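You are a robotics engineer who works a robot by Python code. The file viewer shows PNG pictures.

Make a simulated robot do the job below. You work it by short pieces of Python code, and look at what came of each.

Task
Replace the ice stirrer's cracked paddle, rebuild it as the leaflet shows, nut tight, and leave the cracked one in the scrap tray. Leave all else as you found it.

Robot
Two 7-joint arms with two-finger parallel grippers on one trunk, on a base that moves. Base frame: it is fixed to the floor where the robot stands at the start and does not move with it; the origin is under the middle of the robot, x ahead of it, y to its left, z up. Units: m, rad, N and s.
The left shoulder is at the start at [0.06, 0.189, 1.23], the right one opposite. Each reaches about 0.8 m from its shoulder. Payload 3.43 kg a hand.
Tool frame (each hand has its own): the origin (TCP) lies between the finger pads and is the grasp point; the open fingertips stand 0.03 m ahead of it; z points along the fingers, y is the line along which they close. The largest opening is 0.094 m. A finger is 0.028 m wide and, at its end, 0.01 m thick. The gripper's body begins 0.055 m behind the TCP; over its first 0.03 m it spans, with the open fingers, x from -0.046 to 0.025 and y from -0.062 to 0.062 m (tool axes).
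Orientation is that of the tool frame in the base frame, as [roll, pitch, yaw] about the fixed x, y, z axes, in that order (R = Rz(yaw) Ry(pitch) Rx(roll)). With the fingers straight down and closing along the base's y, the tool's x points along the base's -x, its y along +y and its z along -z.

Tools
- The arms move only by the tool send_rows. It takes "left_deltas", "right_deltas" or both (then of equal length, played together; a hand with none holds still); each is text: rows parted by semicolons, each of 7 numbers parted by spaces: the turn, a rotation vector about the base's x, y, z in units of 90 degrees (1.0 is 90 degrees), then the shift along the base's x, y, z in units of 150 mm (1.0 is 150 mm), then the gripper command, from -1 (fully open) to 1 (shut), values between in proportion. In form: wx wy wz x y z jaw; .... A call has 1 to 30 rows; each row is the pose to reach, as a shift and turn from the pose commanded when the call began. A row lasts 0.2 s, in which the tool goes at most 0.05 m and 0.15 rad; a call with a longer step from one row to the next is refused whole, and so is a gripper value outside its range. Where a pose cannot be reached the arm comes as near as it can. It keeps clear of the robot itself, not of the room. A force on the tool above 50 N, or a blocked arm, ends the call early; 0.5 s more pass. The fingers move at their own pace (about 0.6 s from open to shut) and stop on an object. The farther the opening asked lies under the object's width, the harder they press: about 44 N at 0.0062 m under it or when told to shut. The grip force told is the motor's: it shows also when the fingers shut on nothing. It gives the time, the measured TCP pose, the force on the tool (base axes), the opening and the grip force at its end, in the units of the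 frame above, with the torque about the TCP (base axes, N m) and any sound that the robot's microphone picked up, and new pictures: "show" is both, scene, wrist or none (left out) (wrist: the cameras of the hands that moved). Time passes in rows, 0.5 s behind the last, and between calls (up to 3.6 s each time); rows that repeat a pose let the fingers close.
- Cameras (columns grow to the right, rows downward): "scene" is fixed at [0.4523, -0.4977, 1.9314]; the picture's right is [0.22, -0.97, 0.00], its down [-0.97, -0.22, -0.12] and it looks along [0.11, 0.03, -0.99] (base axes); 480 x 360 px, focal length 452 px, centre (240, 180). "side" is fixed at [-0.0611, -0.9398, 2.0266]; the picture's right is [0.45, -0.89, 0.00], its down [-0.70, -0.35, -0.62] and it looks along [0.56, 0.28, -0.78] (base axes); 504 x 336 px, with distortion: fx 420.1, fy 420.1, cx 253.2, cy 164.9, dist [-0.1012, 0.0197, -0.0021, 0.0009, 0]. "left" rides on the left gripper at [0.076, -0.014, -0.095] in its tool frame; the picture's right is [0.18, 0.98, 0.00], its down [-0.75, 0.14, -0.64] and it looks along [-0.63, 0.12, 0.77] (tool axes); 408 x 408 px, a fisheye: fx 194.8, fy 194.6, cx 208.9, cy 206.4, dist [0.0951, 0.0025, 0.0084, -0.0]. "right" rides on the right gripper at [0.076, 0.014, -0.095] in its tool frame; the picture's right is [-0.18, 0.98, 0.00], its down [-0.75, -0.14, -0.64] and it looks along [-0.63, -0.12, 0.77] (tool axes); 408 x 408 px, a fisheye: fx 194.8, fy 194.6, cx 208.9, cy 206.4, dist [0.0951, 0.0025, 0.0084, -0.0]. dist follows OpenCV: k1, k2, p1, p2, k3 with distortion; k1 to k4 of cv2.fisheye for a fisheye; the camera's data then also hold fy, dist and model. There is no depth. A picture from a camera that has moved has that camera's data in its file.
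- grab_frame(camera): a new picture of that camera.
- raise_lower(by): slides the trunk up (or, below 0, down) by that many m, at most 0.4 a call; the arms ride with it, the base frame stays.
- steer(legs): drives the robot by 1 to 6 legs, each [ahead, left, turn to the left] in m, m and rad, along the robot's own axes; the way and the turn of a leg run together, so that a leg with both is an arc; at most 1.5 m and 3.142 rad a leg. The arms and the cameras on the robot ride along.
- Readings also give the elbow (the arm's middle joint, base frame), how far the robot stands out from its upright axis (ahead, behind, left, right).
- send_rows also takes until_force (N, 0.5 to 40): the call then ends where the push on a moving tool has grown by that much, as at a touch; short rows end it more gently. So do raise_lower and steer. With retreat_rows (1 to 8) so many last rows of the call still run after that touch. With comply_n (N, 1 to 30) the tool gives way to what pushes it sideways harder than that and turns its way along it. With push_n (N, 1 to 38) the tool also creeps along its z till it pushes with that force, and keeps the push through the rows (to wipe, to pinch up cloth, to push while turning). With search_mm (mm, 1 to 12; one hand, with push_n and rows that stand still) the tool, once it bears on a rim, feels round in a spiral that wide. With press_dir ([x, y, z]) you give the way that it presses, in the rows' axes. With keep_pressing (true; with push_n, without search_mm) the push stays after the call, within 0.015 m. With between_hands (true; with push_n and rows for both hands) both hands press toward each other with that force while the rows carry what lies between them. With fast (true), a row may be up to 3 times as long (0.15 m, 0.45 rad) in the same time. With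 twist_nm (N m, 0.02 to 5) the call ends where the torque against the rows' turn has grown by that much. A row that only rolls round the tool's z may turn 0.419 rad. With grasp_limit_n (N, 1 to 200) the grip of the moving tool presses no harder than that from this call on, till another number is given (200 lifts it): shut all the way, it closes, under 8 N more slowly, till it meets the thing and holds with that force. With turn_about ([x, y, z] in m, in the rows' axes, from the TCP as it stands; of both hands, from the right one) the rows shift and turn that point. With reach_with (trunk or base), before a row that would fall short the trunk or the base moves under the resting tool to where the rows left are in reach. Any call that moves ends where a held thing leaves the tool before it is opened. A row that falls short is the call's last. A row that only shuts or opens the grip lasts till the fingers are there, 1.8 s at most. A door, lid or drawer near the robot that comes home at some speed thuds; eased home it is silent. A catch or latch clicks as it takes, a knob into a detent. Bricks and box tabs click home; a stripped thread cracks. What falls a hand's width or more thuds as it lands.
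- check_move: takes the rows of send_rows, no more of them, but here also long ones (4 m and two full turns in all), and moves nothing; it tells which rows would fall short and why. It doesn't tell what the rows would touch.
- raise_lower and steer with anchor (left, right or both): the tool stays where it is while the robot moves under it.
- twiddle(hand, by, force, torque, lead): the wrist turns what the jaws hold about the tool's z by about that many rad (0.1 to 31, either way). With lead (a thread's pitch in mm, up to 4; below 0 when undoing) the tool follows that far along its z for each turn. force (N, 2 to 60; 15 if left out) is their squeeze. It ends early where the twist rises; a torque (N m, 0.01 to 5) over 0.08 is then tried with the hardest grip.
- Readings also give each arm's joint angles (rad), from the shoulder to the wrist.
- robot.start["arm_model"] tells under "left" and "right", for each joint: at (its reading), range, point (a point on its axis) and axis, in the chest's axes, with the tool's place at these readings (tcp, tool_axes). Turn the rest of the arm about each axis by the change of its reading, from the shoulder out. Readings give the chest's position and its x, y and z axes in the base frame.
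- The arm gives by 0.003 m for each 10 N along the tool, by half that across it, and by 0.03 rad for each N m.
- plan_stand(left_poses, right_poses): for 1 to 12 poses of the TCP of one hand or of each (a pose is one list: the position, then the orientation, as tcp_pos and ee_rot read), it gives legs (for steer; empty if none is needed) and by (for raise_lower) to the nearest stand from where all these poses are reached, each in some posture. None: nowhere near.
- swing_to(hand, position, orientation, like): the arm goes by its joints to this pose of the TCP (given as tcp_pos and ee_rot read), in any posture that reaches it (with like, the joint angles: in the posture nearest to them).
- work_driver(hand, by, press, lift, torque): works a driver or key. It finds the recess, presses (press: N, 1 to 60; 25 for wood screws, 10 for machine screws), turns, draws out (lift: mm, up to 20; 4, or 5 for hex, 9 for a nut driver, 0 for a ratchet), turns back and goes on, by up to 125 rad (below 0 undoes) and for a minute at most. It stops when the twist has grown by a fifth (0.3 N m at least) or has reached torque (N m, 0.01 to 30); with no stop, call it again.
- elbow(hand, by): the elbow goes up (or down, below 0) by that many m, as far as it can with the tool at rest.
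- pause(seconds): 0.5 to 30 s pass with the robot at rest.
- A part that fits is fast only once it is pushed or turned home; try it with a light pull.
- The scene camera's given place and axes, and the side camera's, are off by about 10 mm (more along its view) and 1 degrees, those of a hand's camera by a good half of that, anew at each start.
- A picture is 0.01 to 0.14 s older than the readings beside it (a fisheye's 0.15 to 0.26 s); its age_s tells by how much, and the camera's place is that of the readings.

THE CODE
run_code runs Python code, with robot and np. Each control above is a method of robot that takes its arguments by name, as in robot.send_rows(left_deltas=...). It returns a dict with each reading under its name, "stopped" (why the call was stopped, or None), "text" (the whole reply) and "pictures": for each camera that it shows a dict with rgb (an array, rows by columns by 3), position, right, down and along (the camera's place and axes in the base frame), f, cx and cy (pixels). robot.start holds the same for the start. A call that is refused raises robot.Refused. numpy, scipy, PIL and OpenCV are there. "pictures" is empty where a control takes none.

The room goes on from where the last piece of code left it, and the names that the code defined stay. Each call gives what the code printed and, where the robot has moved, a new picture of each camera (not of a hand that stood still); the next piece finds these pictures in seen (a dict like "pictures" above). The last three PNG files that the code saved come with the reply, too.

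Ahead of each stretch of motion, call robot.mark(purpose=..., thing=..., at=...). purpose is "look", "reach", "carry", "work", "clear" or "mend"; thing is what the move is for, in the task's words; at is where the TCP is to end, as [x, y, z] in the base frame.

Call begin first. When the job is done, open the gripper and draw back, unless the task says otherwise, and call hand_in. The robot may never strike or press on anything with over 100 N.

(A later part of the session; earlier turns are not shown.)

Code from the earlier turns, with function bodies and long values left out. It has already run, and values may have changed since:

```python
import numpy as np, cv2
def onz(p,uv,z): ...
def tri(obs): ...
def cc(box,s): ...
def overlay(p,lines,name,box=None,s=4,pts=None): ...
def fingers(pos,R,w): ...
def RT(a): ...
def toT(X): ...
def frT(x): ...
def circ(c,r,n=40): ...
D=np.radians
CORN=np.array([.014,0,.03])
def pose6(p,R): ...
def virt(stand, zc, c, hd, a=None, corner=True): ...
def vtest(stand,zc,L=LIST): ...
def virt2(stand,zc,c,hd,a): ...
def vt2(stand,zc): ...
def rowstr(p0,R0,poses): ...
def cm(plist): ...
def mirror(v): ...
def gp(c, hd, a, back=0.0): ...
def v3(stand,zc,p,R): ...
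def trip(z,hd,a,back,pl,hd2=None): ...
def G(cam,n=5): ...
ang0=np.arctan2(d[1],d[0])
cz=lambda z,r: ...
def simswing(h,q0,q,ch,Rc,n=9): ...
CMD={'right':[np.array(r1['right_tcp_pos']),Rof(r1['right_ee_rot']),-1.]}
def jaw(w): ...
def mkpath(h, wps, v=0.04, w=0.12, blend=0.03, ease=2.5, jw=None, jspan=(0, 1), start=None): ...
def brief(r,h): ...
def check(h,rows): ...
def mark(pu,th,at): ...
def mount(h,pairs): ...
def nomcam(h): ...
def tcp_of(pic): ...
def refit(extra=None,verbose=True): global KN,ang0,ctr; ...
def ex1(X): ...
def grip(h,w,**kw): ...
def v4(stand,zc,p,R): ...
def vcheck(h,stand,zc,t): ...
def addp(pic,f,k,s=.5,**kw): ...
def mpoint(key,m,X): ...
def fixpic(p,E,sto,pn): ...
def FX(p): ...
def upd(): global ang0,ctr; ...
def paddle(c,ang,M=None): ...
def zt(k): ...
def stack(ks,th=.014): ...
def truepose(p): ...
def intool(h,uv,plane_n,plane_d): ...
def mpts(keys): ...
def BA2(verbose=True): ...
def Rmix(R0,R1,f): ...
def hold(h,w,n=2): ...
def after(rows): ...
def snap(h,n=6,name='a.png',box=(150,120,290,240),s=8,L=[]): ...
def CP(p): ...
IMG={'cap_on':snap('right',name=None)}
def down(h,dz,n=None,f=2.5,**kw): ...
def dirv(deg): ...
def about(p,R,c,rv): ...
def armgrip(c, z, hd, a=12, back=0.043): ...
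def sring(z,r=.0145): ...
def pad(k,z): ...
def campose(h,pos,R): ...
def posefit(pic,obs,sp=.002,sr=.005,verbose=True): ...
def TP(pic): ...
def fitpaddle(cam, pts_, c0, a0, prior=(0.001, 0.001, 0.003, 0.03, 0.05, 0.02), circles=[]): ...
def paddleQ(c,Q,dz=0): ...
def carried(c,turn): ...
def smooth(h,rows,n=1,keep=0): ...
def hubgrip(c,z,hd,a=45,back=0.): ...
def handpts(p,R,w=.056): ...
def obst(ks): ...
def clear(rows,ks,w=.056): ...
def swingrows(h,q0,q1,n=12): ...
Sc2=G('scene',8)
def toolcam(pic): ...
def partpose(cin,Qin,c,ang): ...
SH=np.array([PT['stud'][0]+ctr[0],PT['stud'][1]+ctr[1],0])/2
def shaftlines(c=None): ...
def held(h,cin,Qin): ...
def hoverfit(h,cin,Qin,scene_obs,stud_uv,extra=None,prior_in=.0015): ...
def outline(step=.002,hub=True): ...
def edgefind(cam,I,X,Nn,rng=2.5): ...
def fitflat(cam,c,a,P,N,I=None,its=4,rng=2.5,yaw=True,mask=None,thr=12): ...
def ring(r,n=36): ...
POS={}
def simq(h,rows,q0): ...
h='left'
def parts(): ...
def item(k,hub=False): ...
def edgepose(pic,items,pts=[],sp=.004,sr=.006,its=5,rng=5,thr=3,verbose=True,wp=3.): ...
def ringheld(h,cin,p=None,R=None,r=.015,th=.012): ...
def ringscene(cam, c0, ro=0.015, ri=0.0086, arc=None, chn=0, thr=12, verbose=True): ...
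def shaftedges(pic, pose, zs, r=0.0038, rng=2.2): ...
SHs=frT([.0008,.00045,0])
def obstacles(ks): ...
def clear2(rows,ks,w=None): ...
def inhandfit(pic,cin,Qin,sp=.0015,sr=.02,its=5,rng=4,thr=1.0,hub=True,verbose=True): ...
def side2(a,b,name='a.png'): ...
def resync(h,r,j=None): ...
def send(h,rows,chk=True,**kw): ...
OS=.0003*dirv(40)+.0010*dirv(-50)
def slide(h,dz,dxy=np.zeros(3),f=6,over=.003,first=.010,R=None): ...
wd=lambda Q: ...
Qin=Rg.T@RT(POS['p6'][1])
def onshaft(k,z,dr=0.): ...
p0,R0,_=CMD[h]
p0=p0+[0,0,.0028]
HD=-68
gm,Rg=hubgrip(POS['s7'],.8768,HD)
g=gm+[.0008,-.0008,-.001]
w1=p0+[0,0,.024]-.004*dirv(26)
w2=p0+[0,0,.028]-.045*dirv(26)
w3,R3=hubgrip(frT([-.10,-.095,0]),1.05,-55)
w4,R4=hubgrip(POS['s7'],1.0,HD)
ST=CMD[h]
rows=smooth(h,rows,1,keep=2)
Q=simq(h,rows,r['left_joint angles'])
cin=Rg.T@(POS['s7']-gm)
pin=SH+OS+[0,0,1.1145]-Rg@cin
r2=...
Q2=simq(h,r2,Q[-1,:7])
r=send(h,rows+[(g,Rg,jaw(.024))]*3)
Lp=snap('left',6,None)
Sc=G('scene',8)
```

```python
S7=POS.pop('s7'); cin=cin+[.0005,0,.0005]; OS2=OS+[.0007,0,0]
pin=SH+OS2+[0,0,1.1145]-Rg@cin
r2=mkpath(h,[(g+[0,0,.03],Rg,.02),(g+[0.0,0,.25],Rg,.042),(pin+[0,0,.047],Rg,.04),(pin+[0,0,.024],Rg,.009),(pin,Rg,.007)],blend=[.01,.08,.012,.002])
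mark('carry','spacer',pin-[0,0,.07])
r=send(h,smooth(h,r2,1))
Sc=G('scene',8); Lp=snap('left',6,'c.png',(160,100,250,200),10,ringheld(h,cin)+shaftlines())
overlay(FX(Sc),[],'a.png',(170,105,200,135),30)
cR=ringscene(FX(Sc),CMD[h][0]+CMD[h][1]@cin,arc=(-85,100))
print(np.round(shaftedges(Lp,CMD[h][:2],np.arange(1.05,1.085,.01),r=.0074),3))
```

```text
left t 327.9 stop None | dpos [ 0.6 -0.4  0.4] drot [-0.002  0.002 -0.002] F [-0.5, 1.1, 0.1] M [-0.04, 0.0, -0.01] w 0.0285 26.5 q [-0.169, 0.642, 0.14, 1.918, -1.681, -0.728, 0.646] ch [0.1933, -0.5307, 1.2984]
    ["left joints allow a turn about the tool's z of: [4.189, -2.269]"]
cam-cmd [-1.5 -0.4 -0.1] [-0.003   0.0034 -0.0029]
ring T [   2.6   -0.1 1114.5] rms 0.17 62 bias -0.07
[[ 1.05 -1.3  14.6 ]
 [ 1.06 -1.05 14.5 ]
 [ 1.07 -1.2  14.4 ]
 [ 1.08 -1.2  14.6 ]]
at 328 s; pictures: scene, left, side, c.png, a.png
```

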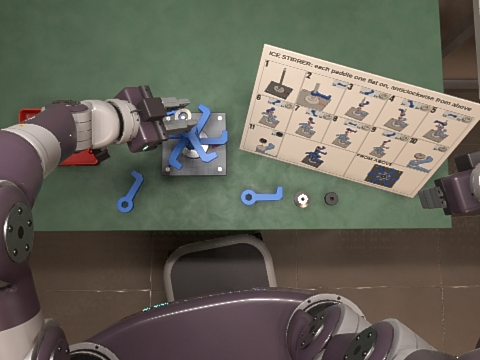

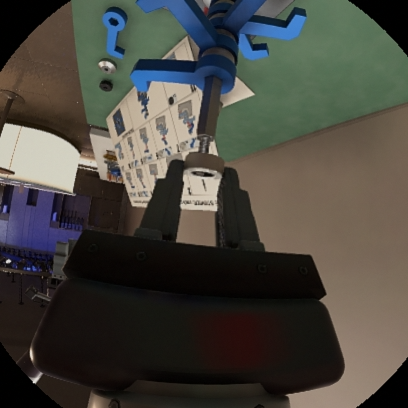

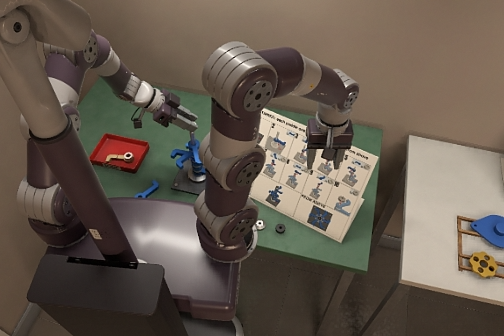

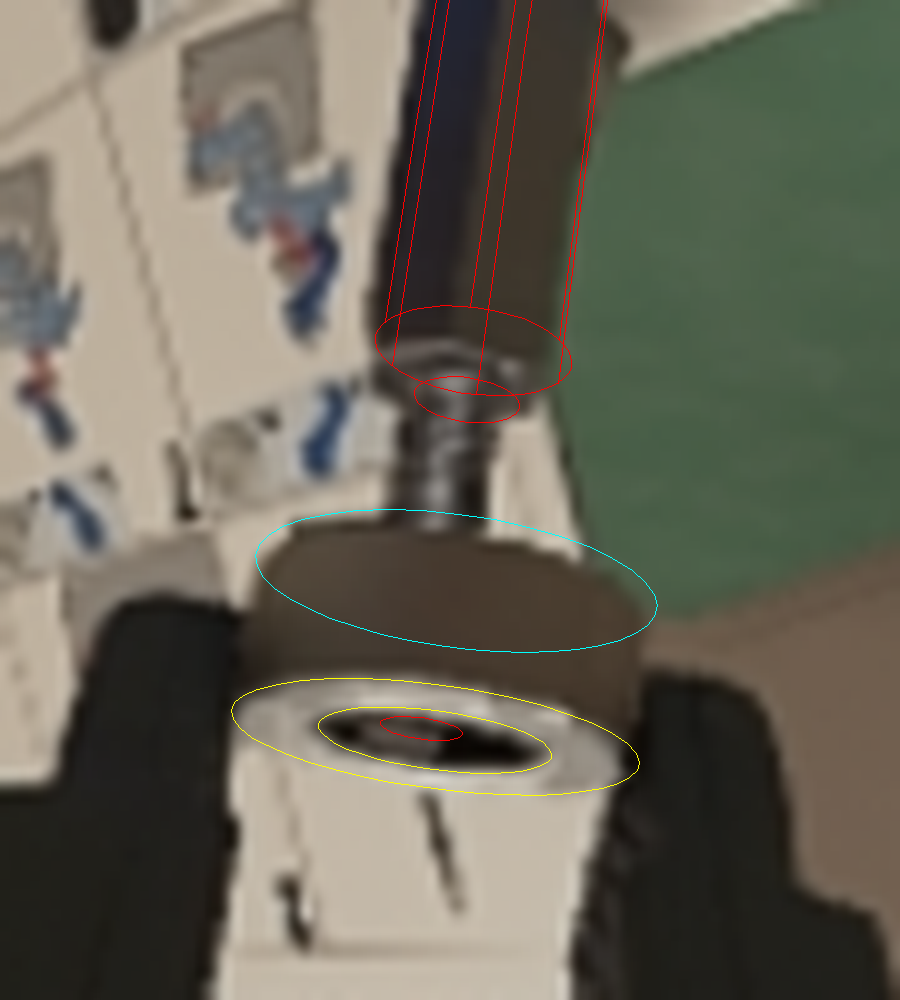

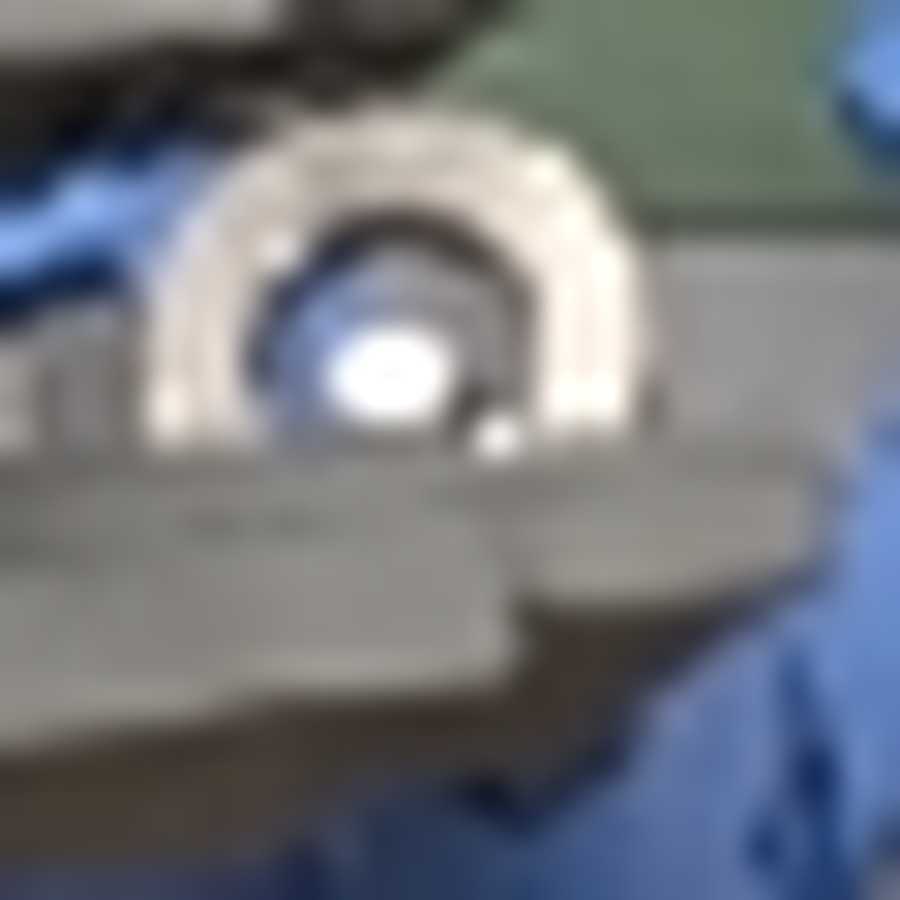

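```python
trim=-.0019*dirv(22)-.0011*dirv(HD); OS68=OS2+trim
mark('carry','spacer',CMD[h][0]-[0,0,.0695])
r=slide(h,.0695,trim)
print(CMD[h][0]+CMD[h][1]@cin)
Lp=snap('left',6,'c.png',(140,80,270,210),8,ringheld(h,cin)+shaftlines())
o=fitflat(FX(Sc),*POS['p7'],*outline()); print(toT(o[0]),np.degrees(o[1]-ang0),o[2:]); POS['p7']=(o[0],o[1])
```

```text
left t 332.0 stop None | dpos [-0.1 -0.3  2.1] drot [-0.004 -0.002 -0.002] F [2.2, -0.6, 4.8] M [-0.11, -0.13, 0.01] w 0.0285 26.9 q [-0.164, 0.792, 0.241, 1.826, -1.503, -0.73, 0.401] ch [0.193, -0.5309, 1.2985]
    ["left joints allow a turn about the tool's z of: [4.014, -2.618]"]
[ 0.6285 -0.3778  1.042 ]
cam-cmd [-1.4  0.3  2.6] [-0.0048 -0.0023 -0.0031]
[-0.1263 -0.1255  0.874 ] -89.87783554888814 (0.15441504196369946, 120, np.float64(-0.16711100491991207))
at 332 s; pictures: scene, left, side, c.png
```

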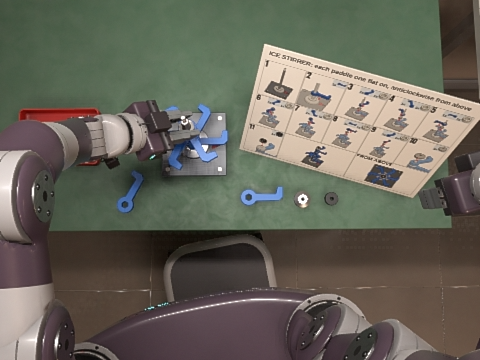

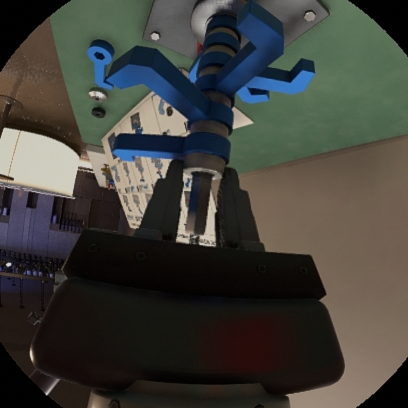

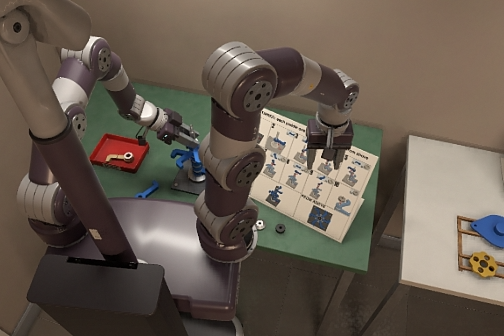

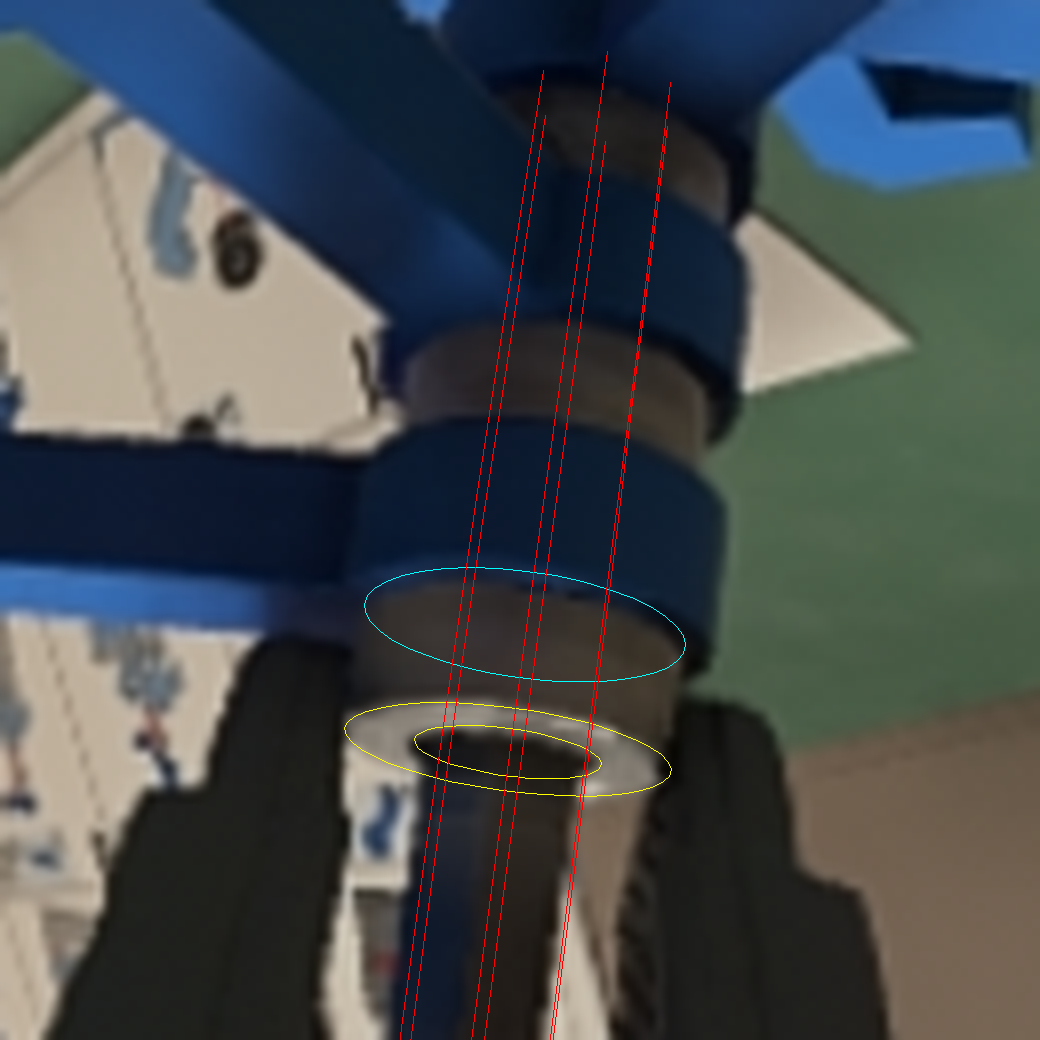

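```python
p0,R0,_=CMD[h]; p0=p0+[0,0,.0026]
gm,Rg=hubgrip(POS['p7'][0],.863,HD); g=gm+[.002,-.0005,-.0012]
w1=p0+[0,0,.014]-.012*dirv(HD); w2=p0+[0,0,.018]-.05*dirv(HD)-.01*dirv(22)
w3,_=hubgrip(frT([-.085,.012,0]),1.056,HD); w4,_=hubgrip(frT([-.127,-.12,0]),1.04,HD)
rows=mkpath(h,[(w1,R0,.02),(w2,R0,.03),(w3,Rg,.04),(w4,Rg,.04),(g+[0,0,.02],Rg,.04),(g,Rg,.007)],blend=[.008,.015,.03,.04,.01],start=[p0,R0,jaw(.046)],jw=jaw(.051),jspan=(.3,.6))
ST=CMD[h]; CMD[h]=[p0,R0,jaw(.046)]; rows=smooth(h,rows,1,keep=2); CMD[h]=ST
cl=clear2(rows,[1,2,3,4,5,6]); print(len(rows),cl,[np.round(toT(p+R@CORN),3).tolist() for p,R,j in rows])
assert min(cl[2:])>=12
mark('clear','spacer',w2)
r=send(h,[(p0,R0,jaw(.046))]*2,chk=False)
mark('reach','paddle 7',g)
r=send(h,rows+[(g,Rg,jaw(.029))]*3)
Lp=snap('left',6,None); IMG['p7_tab2']=Lp; Lp['true']=(gm,Rg)
overlay(TP(Lp),parts()+fingers(gm,Rg,r['left_gripper_width']),'c.png',(150,120,270,215),10)
Sc=G('scene',8); overlay(FX(Sc),parts()+fingers(gm,Rg,r['left_gripper_width']),'a.png',(220,170,290,220),12)
o=fitflat(FX(Sc),*POS['p7'],*outline(),mask=lambda X:(X-POS['p7'][0])@dirv(HD)>.004); print(toT(o[0]),np.degrees(o[1]-ang0),o[2:])
```

```text
17 [7, 17, 16, 22, 34, 26, 18, 32, 46, 28, 26, 23, 28, 32, 35, 38, 39] [[-0.001, 0.002, 1.039], [-0.004, 0.009, 1.047], [-0.022, 0.025, 1.052], [-0.047, 0.027, 1.054], [-0.074, 0.009, 1.054], [-0.094, -0.021, 1.052], [-0.107, -0.056, 1.048], [-0.117, -0.089, 1.038], [-0.124, -0.112, 1.016], [-0.126, -0.122, 0.983], [-0.125, -0.124, 0.945], [-0.125, -0.125, 0.91], [-0.125, -0.126, 0.885], [-0.124, -0.126, 0.873], [-0.124, -0.126, 0.868], [-0.124, -0.126, 0.864], [-0.124, -0.126, 0.862]]
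left t 332.5 stop None | dpos [ 0.4 -0.7 -0.5] drot [ 0.001  0.002 -0.004] F [-0.2, -0.3, 0.7] M [0.0, 0.0, 0.04] w 0.0457 0.0 q [-0.168, 0.789, 0.241, 1.827, -1.503, -0.723, 0.407] ch [0.193, -0.5322, 1.2972]
    ["left joints allow a turn about the tool's z of: [4.014, -2.618]"]
left t 337.1 stop None | dpos [0.8 0.3 1. ] drot [0.001 0.004 0.003] F [0.7, 1.0, 0.4] M [-0.03, 0.01, 0.03] w 0.0338 34.5 q [-0.628, 1.138, 0.552, 1.649, -0.634, -0.935, -0.161] ch [0.1924, -0.5302, 1.2983]
    ['left_mean force: [-0.01, -0.2, -0.01]', 'right_mean force: [0.18, 0.11, -0.17]', "left joints allow a turn about the tool's z of: [2.967, -3.142]"]
cam-cmd [-0.8 -0.9  1.8] [0.001  0.0052 0.0021]
[-0.1252 -0.1248  0.874 ] -90.98540853427494 (0.127990427246809, 87, np.float64(-0.1235856958559238))
at 337 s; pictures: scene, left, side, c.png, a.png
```

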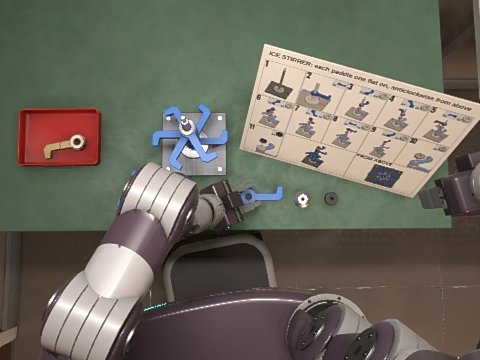

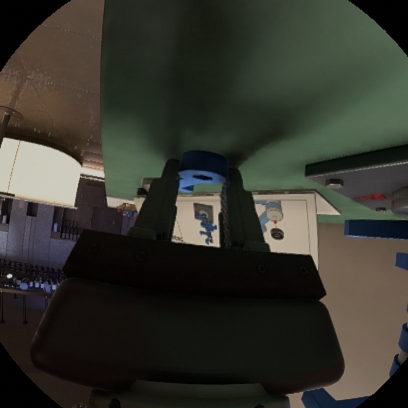

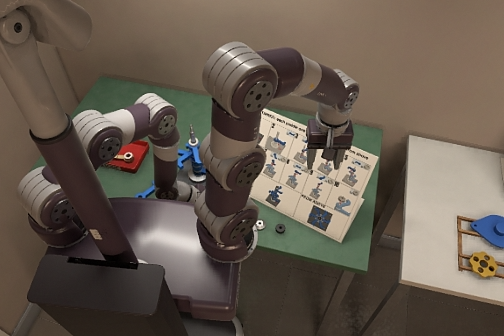

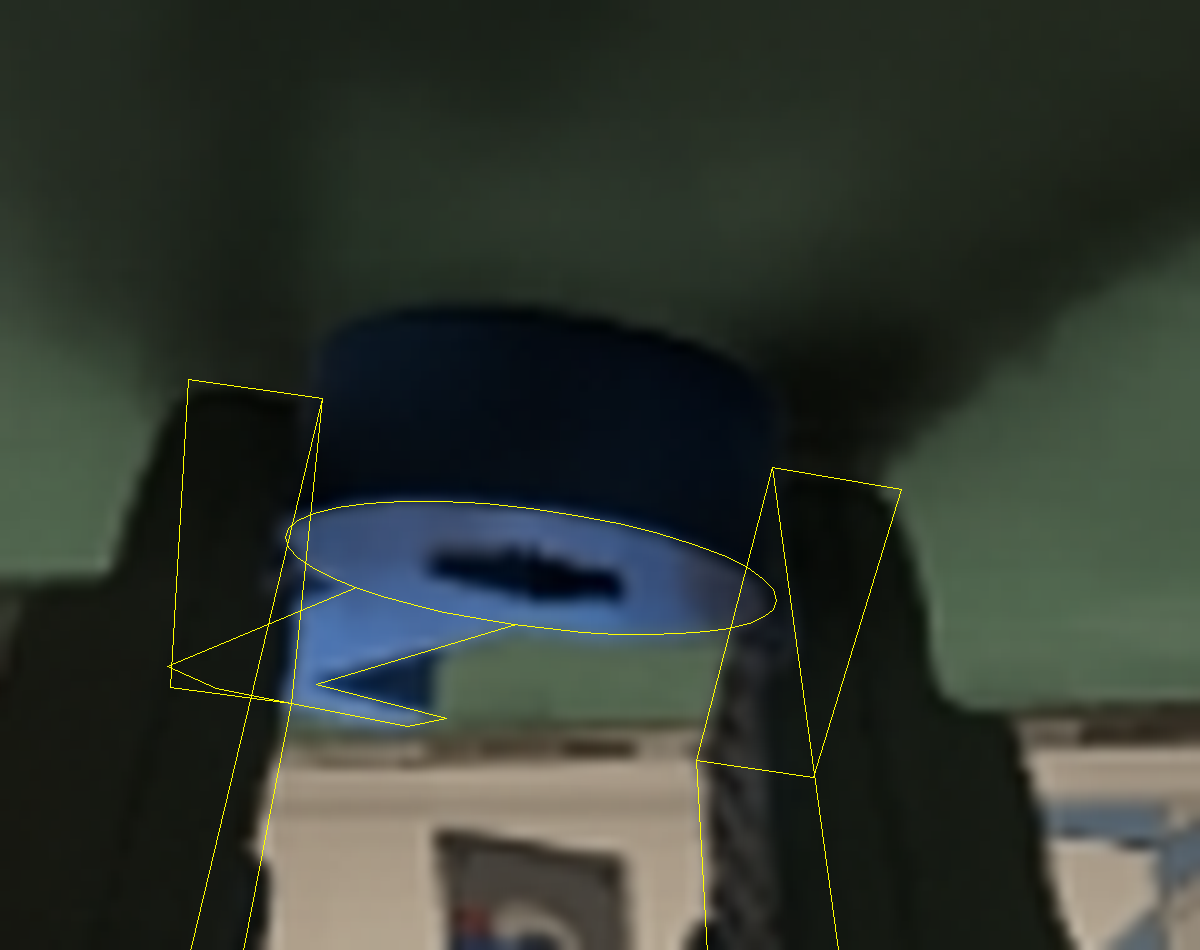

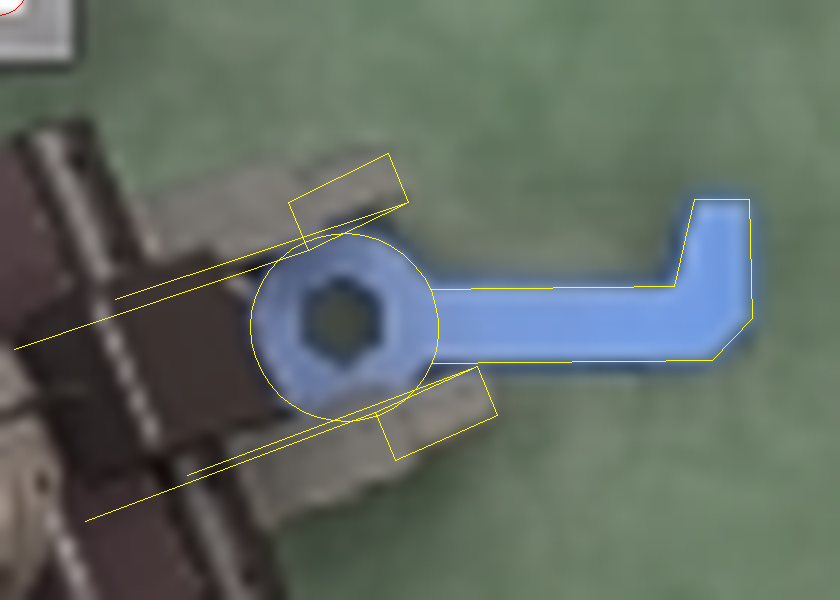

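```python
P7=POS.pop('p7')
cin=Rg.T@(P7[0]-gm-.0003*dirv(HD)); Qin=Rg.T@RT(o[1]-D(.1))
pin,Rp=partpose(cin,Qin,SH+OS68+[0,0,1.1145],ang0+D(-90))
r2=mkpath(h,[(g+[0,0,.03],Rg,.02),(g+[0.0,0,.265],Rg,.042),(pin+[0,0,.049],Rp,.04),(pin+[0,0,.026],Rp,.009),(pin,Rp,.007)],blend=[.01,.08,.012,.002])
r2=smooth(h,r2,1); print(clear2(r2,[1,2,3,4,5,6]))
mark('carry','paddle 7',pin-[0,0,.056])
r=send(h,r2)
Sc=G('scene',8); Lp=snap('left',6,'c.png',(160,100,250,200),10,held(h,cin,Qin)+shaftlines())
c0=CMD[h][0]+CMD[h][1]@cin
o=fitflat(FX(Sc),c0,ang0+D(-90),*outline(),mask=lambda X:((X-c0)@dirv(0)>-.008)&((X-c0)@dirv(90)<.008)); print(toT(o[0])*1000,np.degrees(o[1]-ang0),o[2:])
im1=overlay(FX(Sc),paddle(o[0],o[1])+[(circ(SHs+[0,0,1.114],.003),'red')],None,(168,98,238,135),18); im1.save('a.png')
print(np.round(shaftedges(Lp,CMD[h][:2],np.arange(1.055,1.085,.01),r=.0074),3))
```

```text
[36, 29, 24, 27, 26, 49, 76, 87, 90, 79, 51, 38, 35, 30, 23, 18, 15, 14, 14, 14]
left t 341.4 stop None | dpos [-1.1 -1.4 -0.3] drot [-0.002  0.003 -0.002] F [0.3, -0.3, -0.2] M [-0.01, -0.01, 0.02] w 0.0341 35.4 q [-0.173, 0.646, 0.134, 1.946, -1.635, -0.716, 0.613] ch [0.1921, -0.5304, 1.2974]
    ["left joints allow a turn about the tool's z of: [4.189, -2.269]"]
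cam-cmd [-0.2 -1.  -0.6] [-0.0023  0.0027 -0.0034]
[  -0.6059   -0.4541 1114.5   ] -89.79275086830147 (0.5183590832789319, 87, np.float64(-0.03633524290487796))
[[ 1.055 -1.    13.8  ]
 [ 1.065 -0.95  14.3  ]
 [ 1.075 -0.65  14.1  ]
 [ 1.085 -0.5   13.4  ]]
at 341 s; pictures: scene, left, side, c.png, a.png
```

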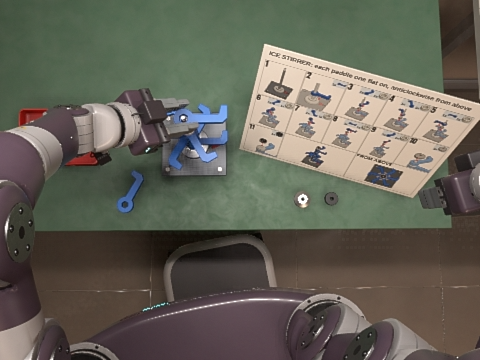

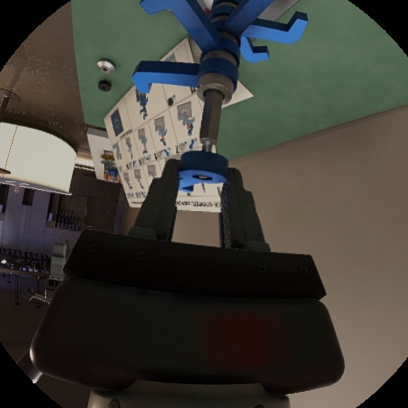

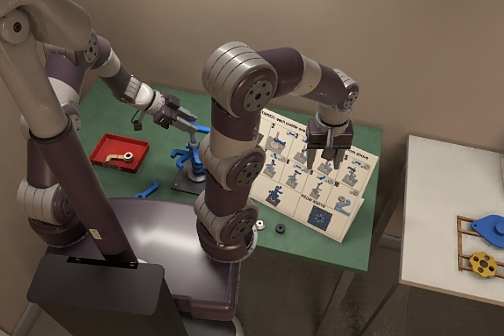

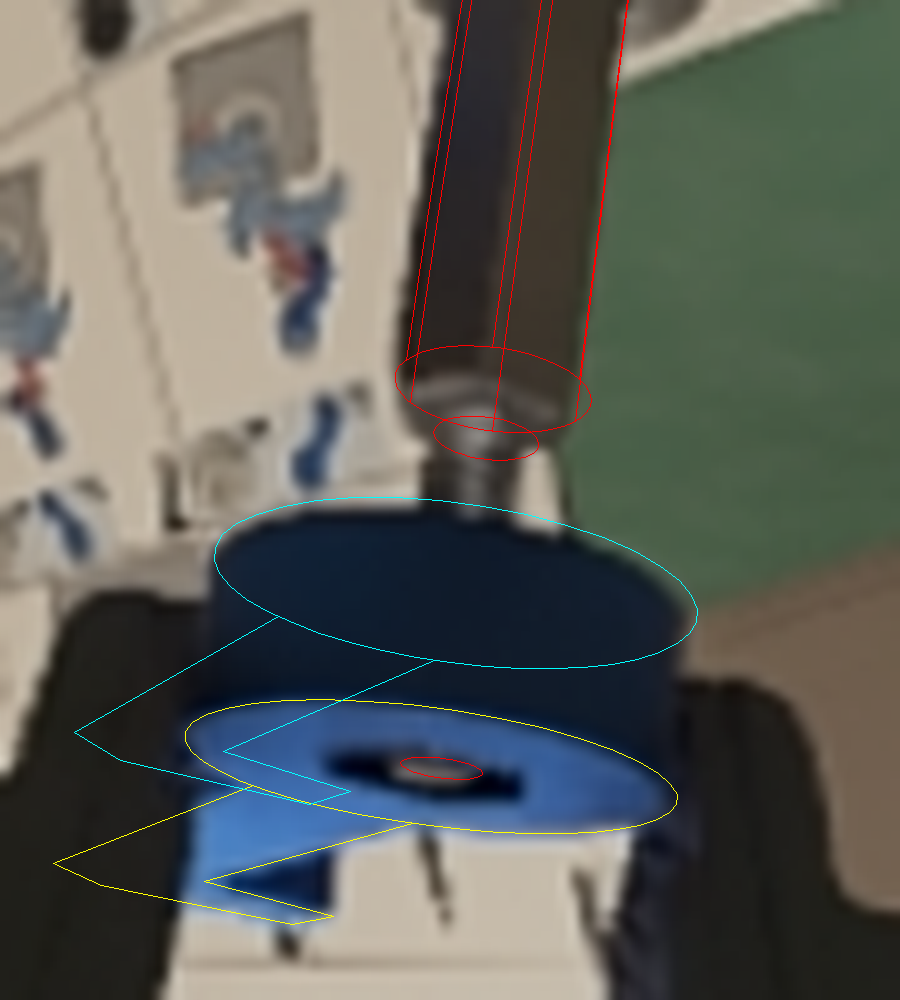

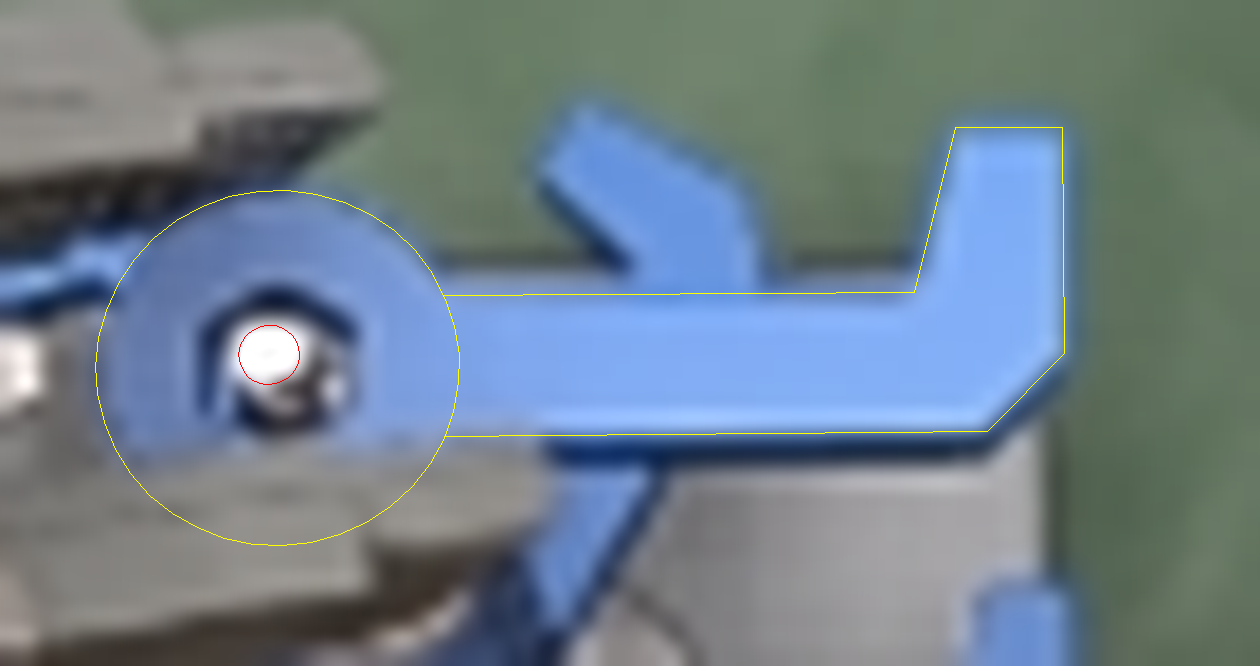

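```python
mark('carry','paddle 7',CMD[h][0]-[0,0,.056])
r=slide(h,.056,.0011*dirv(22)-.0004*dirv(HD))
print(CMD[h][0]+CMD[h][1]@cin)
Lp=snap('left',6,'c.png',(140,80,270,210),8,held(h,cin,Qin)+shaftlines())
# tray rim from two views
print(toT(POS['s4']))
for uv in ((101,108),(101,164),(19,165),(20,109)): print([np.round(toT(onz(FX(Sc2),uv,z)),3) for z in (.885,.895)])
f_=cc((180,0),7); 
```

```text
left t 345.0 stop None | dpos [ 0.4 -1.5  2.4] drot [-0.002 -0.001 -0.002] F [-0.4, 1.0, 3.9] M [0.01, -0.09, 0.0] w 0.0341 34.5 q [-0.169, 0.768, 0.213, 1.866, -1.494, -0.717, 0.422] ch [0.1916, -0.5306, 1.2975]
    ["left joints allow a turn about the tool's z of: [4.014, -2.618]"]
[ 0.6292 -0.3769  1.0555]
cam-cmd [-1.1 -0.5  1.2] [0.0004 0.0001 0.0005]
[0.0023 0.2637 0.889 ]
[array([0.081, 0.213, 0.885]), array([0.078, 0.21 , 0.895])]
[array([-0.049,  0.21 ,  0.885]), array([-0.05 ,  0.207,  0.895])]
[array([-0.05 ,  0.394,  0.885]), array([-0.052,  0.389,  0.895])]
[array([0.079, 0.397, 0.885]), array([0.077, 0.392, 0.895])]
at 345 s; pictures: scene, left, side, c.png
```

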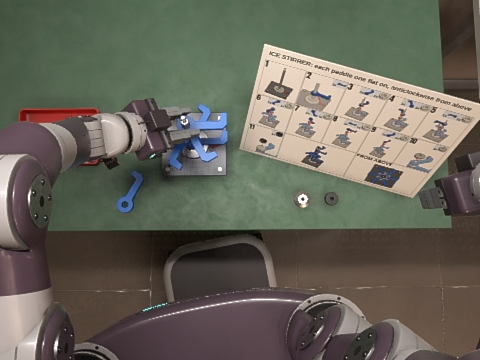

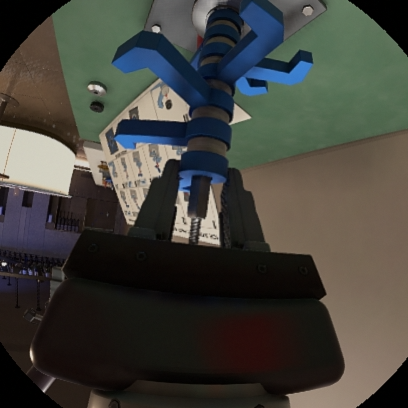

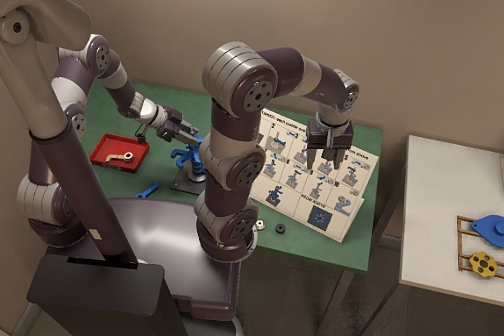

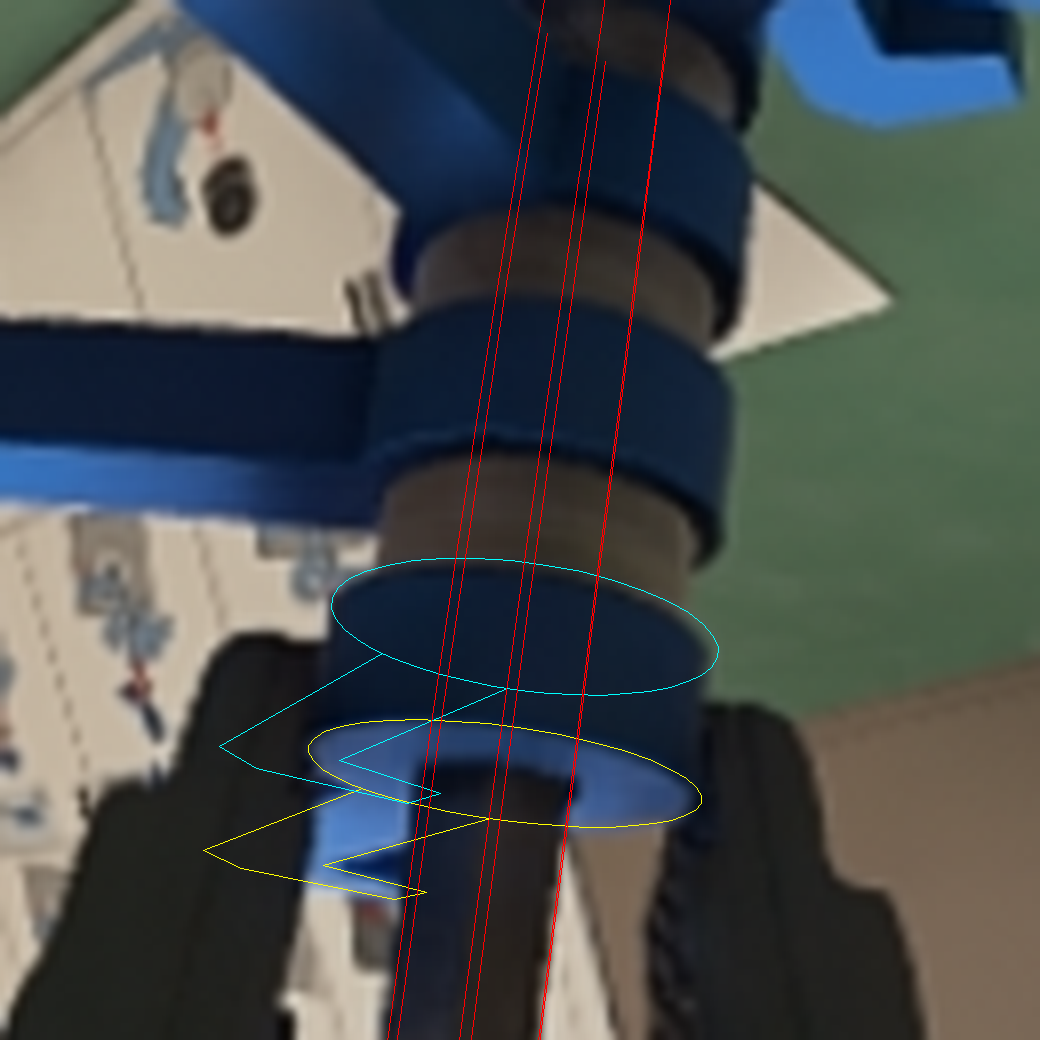

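```python
IMG['p7_on2']=Lp
p0,R0,_=CMD[h]; p0=p0+[0,0,.002]
gm,Rg=hubgrip(POS['s4'],.8798,-48); g=gm+[0,-.001,-.001]; hv=g+[0,0,.022]
w1=p0+[0,0,.008]-.04*dirv(HD)
w3,_=hubgrip(frT([-.005,.235,0]),1.01,-48)
rows=mkpath(h,[(w1,R0,.025),(w3,Rg,.045),(hv+[0,0,.025],Rg,.04),(hv,Rg,.012)],blend=[.02,.06,.012],start=[p0,R0,jaw(.052)],jw=jaw(.046),jspan=(.4,.8))
ST=CMD[h]; CMD[h]=[p0,R0,jaw(.052)]; rows=smooth(h,rows,1,keep=2); CMD[h]=ST
cl=clear2(rows,[1,2,3,4,5,6,7]); print(len(rows),cl,[np.round(toT(p+R@CORN),3).tolist() for p,R,j in rows])
Q=simq(h,rows,r['left_joint angles']); print(np.round(Q[::2],2)); ok=check(h,rows+[(g,Rg,0)])
assert min(cl[2:])>=12 and ok
mark('clear','paddle 7',w1)
r=send(h,[(p0,R0,jaw(.052))]*2,chk=False)
mark('reach','spacer',g)
r=send(h,rows)
Lp=snap('left',6,'c.png',(60,20,340,220),4.5,parts())
Sc=G('scene',8); overlay(FX(Sc),parts()+fingers(*CMD[h][:2],.046),'a.png',(30,110,110,180),12)
```

```text
13 [8, 9, 18, 43, 66, 83, 104, 123, 136, 145, 150, 152, 153] [[-0.001, 0.005, 1.047], [-0.006, 0.018, 1.05], [-0.011, 0.046, 1.05], [-0.012, 0.085, 1.044], [-0.01, 0.127, 1.034], [-0.008, 0.17, 1.024], [-0.006, 0.209, 1.008], [-0.003, 0.238, 0.982], [-0.0, 0.254, 0.951], [0.002, 0.261, 0.925], [0.002, 0.263, 0.911], [0.002, 0.263, 0.904], [0.002, 0.263, 0.901]]
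[[-0.16  0.77  0.21  1.87 -1.5  -0.72  0.42  0.  ]
 [-0.04  0.74  0.22  1.91 -1.56 -0.75  0.38  0.  ]
 [ 0.16  0.79  0.23  1.88 -1.6  -0.76  0.34  0.  ]
 [ 0.34  0.89  0.22  1.78 -1.66 -0.78  0.35  0.  ]
 [ 0.43  1.1   0.2   1.6  -1.7  -0.79  0.35  0.  ]
 [ 0.44  1.23  0.19  1.48 -1.71 -0.79  0.34  0.  ]
 [ 0.44  1.26  0.19  1.45 -1.7  -0.79  0.34  0.  ]]
left t 345.6 stop None | dpos [ 1.1 -0.1  1. ] drot [-0.001  0.002 -0.   ] F [0.0, 0.1, -0.3] M [-0.03, -0.01, 0.0] w 0.052 0.0 q [-0.169, 0.766, 0.213, 1.866, -1.494, -0.717, 0.422] ch [0.1922, -0.5304, 1.2973]
    ["left joints allow a turn about the tool's z of: [4.014, -2.618]"]
left t 349.2 stop None | dpos [-0.8 -3.1  1.6] drot [-0.     0.003 -0.002] F [1.1, -0.3, 0.0] M [0.02, -0.01, 0.01] w 0.0462 0.0 q [0.44, 1.239, 0.22, 1.447, -1.703, -0.787, 0.335] ch [0.1927, -0.5299, 1.2972]
    ["left joints allow a turn about the tool's z of: [3.491, -2.618]"]
cam-cmd [-1.1 -0.7  0.6] [-0.0026  0.0025 -0.004 ]
at 349 s; pictures: scene, left, side, c.png, a.png
```

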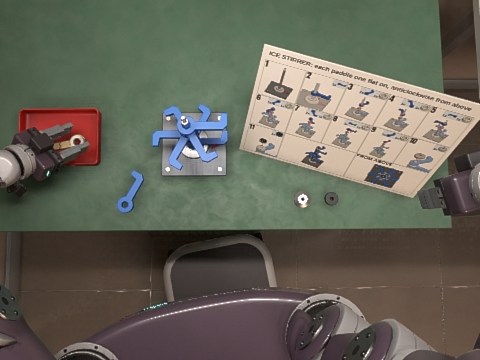

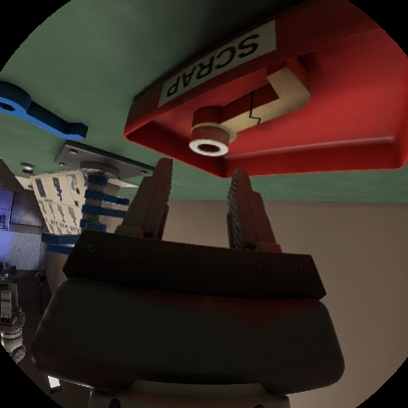

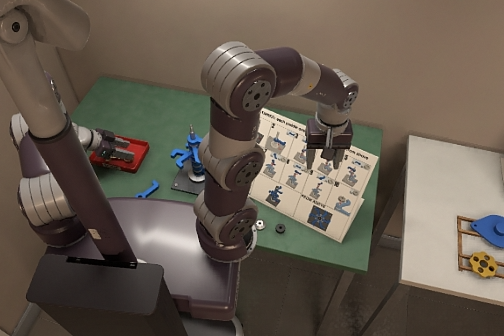

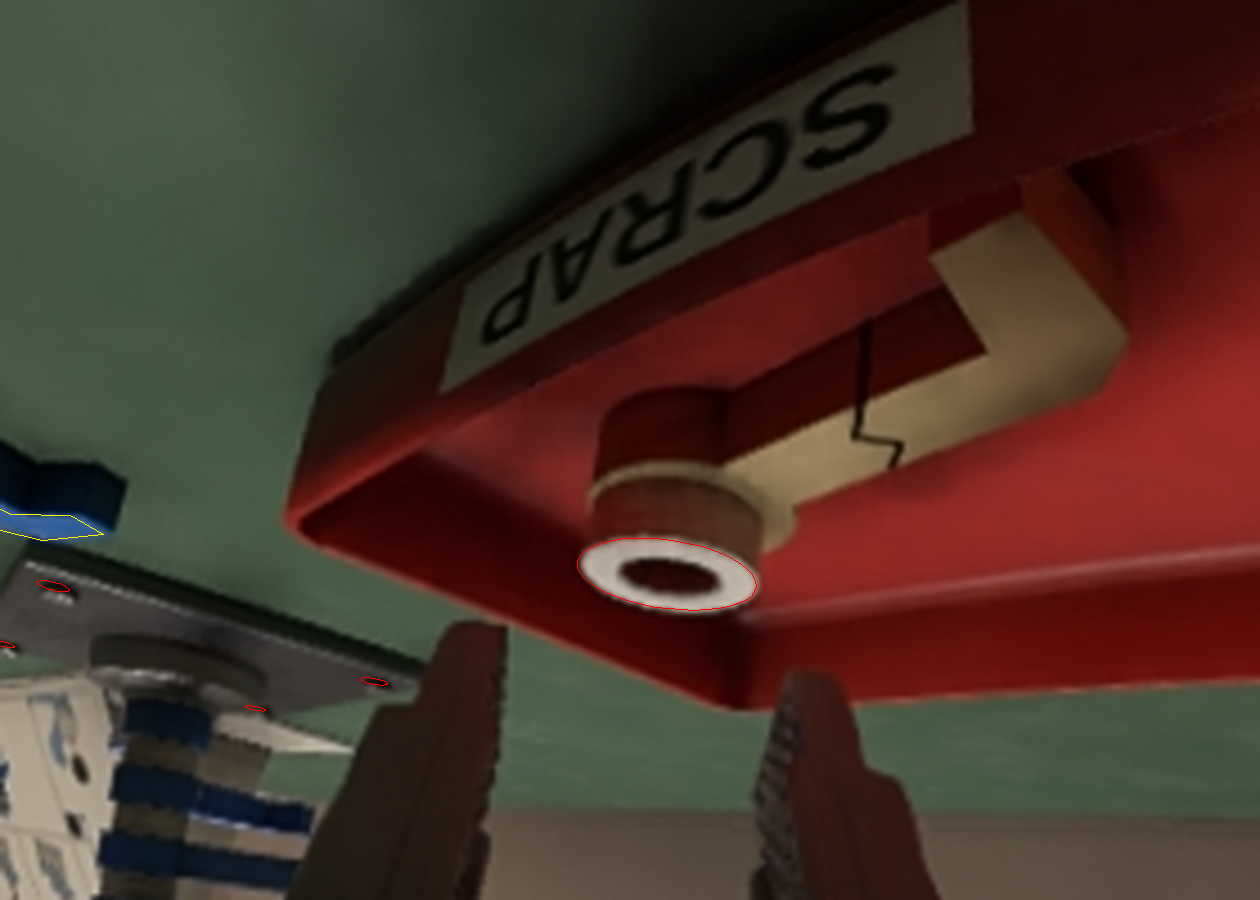

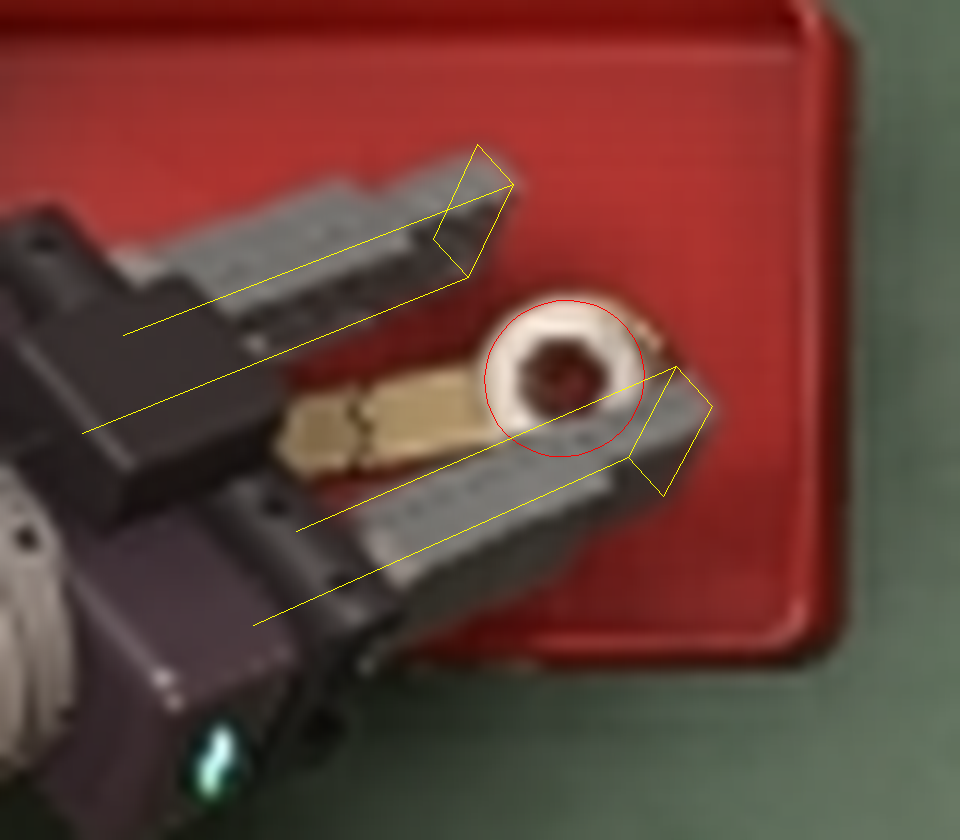

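```python
X,res=tri([(CP(Lp),cc((60,20),4.5)(296,525)),(FX(Sc),cc((30,110),12)(815,636))]); print('rim',toT(X),res)
assert X[2]<.90
g=gm-.0008*dirv(-48)+[0,0,-.0002]
rows=mkpath(h,[(g+[0,0,.008],Rg,.012),(g,Rg,.006)],ease=1.5,blend=.006,jw=jaw(.04))
mark('reach','spacer',g)
r=send(h,rows+[(g,Rg,jaw(.024))]*3)
Lp=snap('left',6,None); IMG['s_d_tab']=Lp; Lp['true']=(gm,Rg)
overlay(TP(Lp),parts()+fingers(gm,Rg,r['left_gripper_width']),'c.png',(150,120,270,215),10)
Sc=G('scene',8); overlay(FX(Sc),parts()+fingers(gm,Rg,r['left_gripper_width']),'a.png',(30,110,110,180),12)
```

```text
rim [-0.0449  0.2168  0.8862] [array([-2.2, -1.1]), array([-0.3, -0.8])]
left t 351.3 stop None | dpos [ 0.8 -1.7  0.8] drot [-0.003 -0.002  0.   ] F [0.3, 1.3, 0.1] M [-0.03, 0.0, -0.01] w 0.0285 34.6 q [0.445, 1.307, 0.218, 1.386, -1.691, -0.791, 0.323] ch [0.1927, -0.5298, 1.2972]
    ['left_mean force: [0.3, -0.44, 0.19]', 'right_mean force: [-0.07, -0.21, 0.28]', "left joints allow a turn about the tool's z of: [3.491, -2.618]"]
cam-cmd [-1.1 -0.8  0.9] [-0.0032 -0.0018  0.0025]
at 351 s; pictures: scene, left, side, c.png, a.png
```

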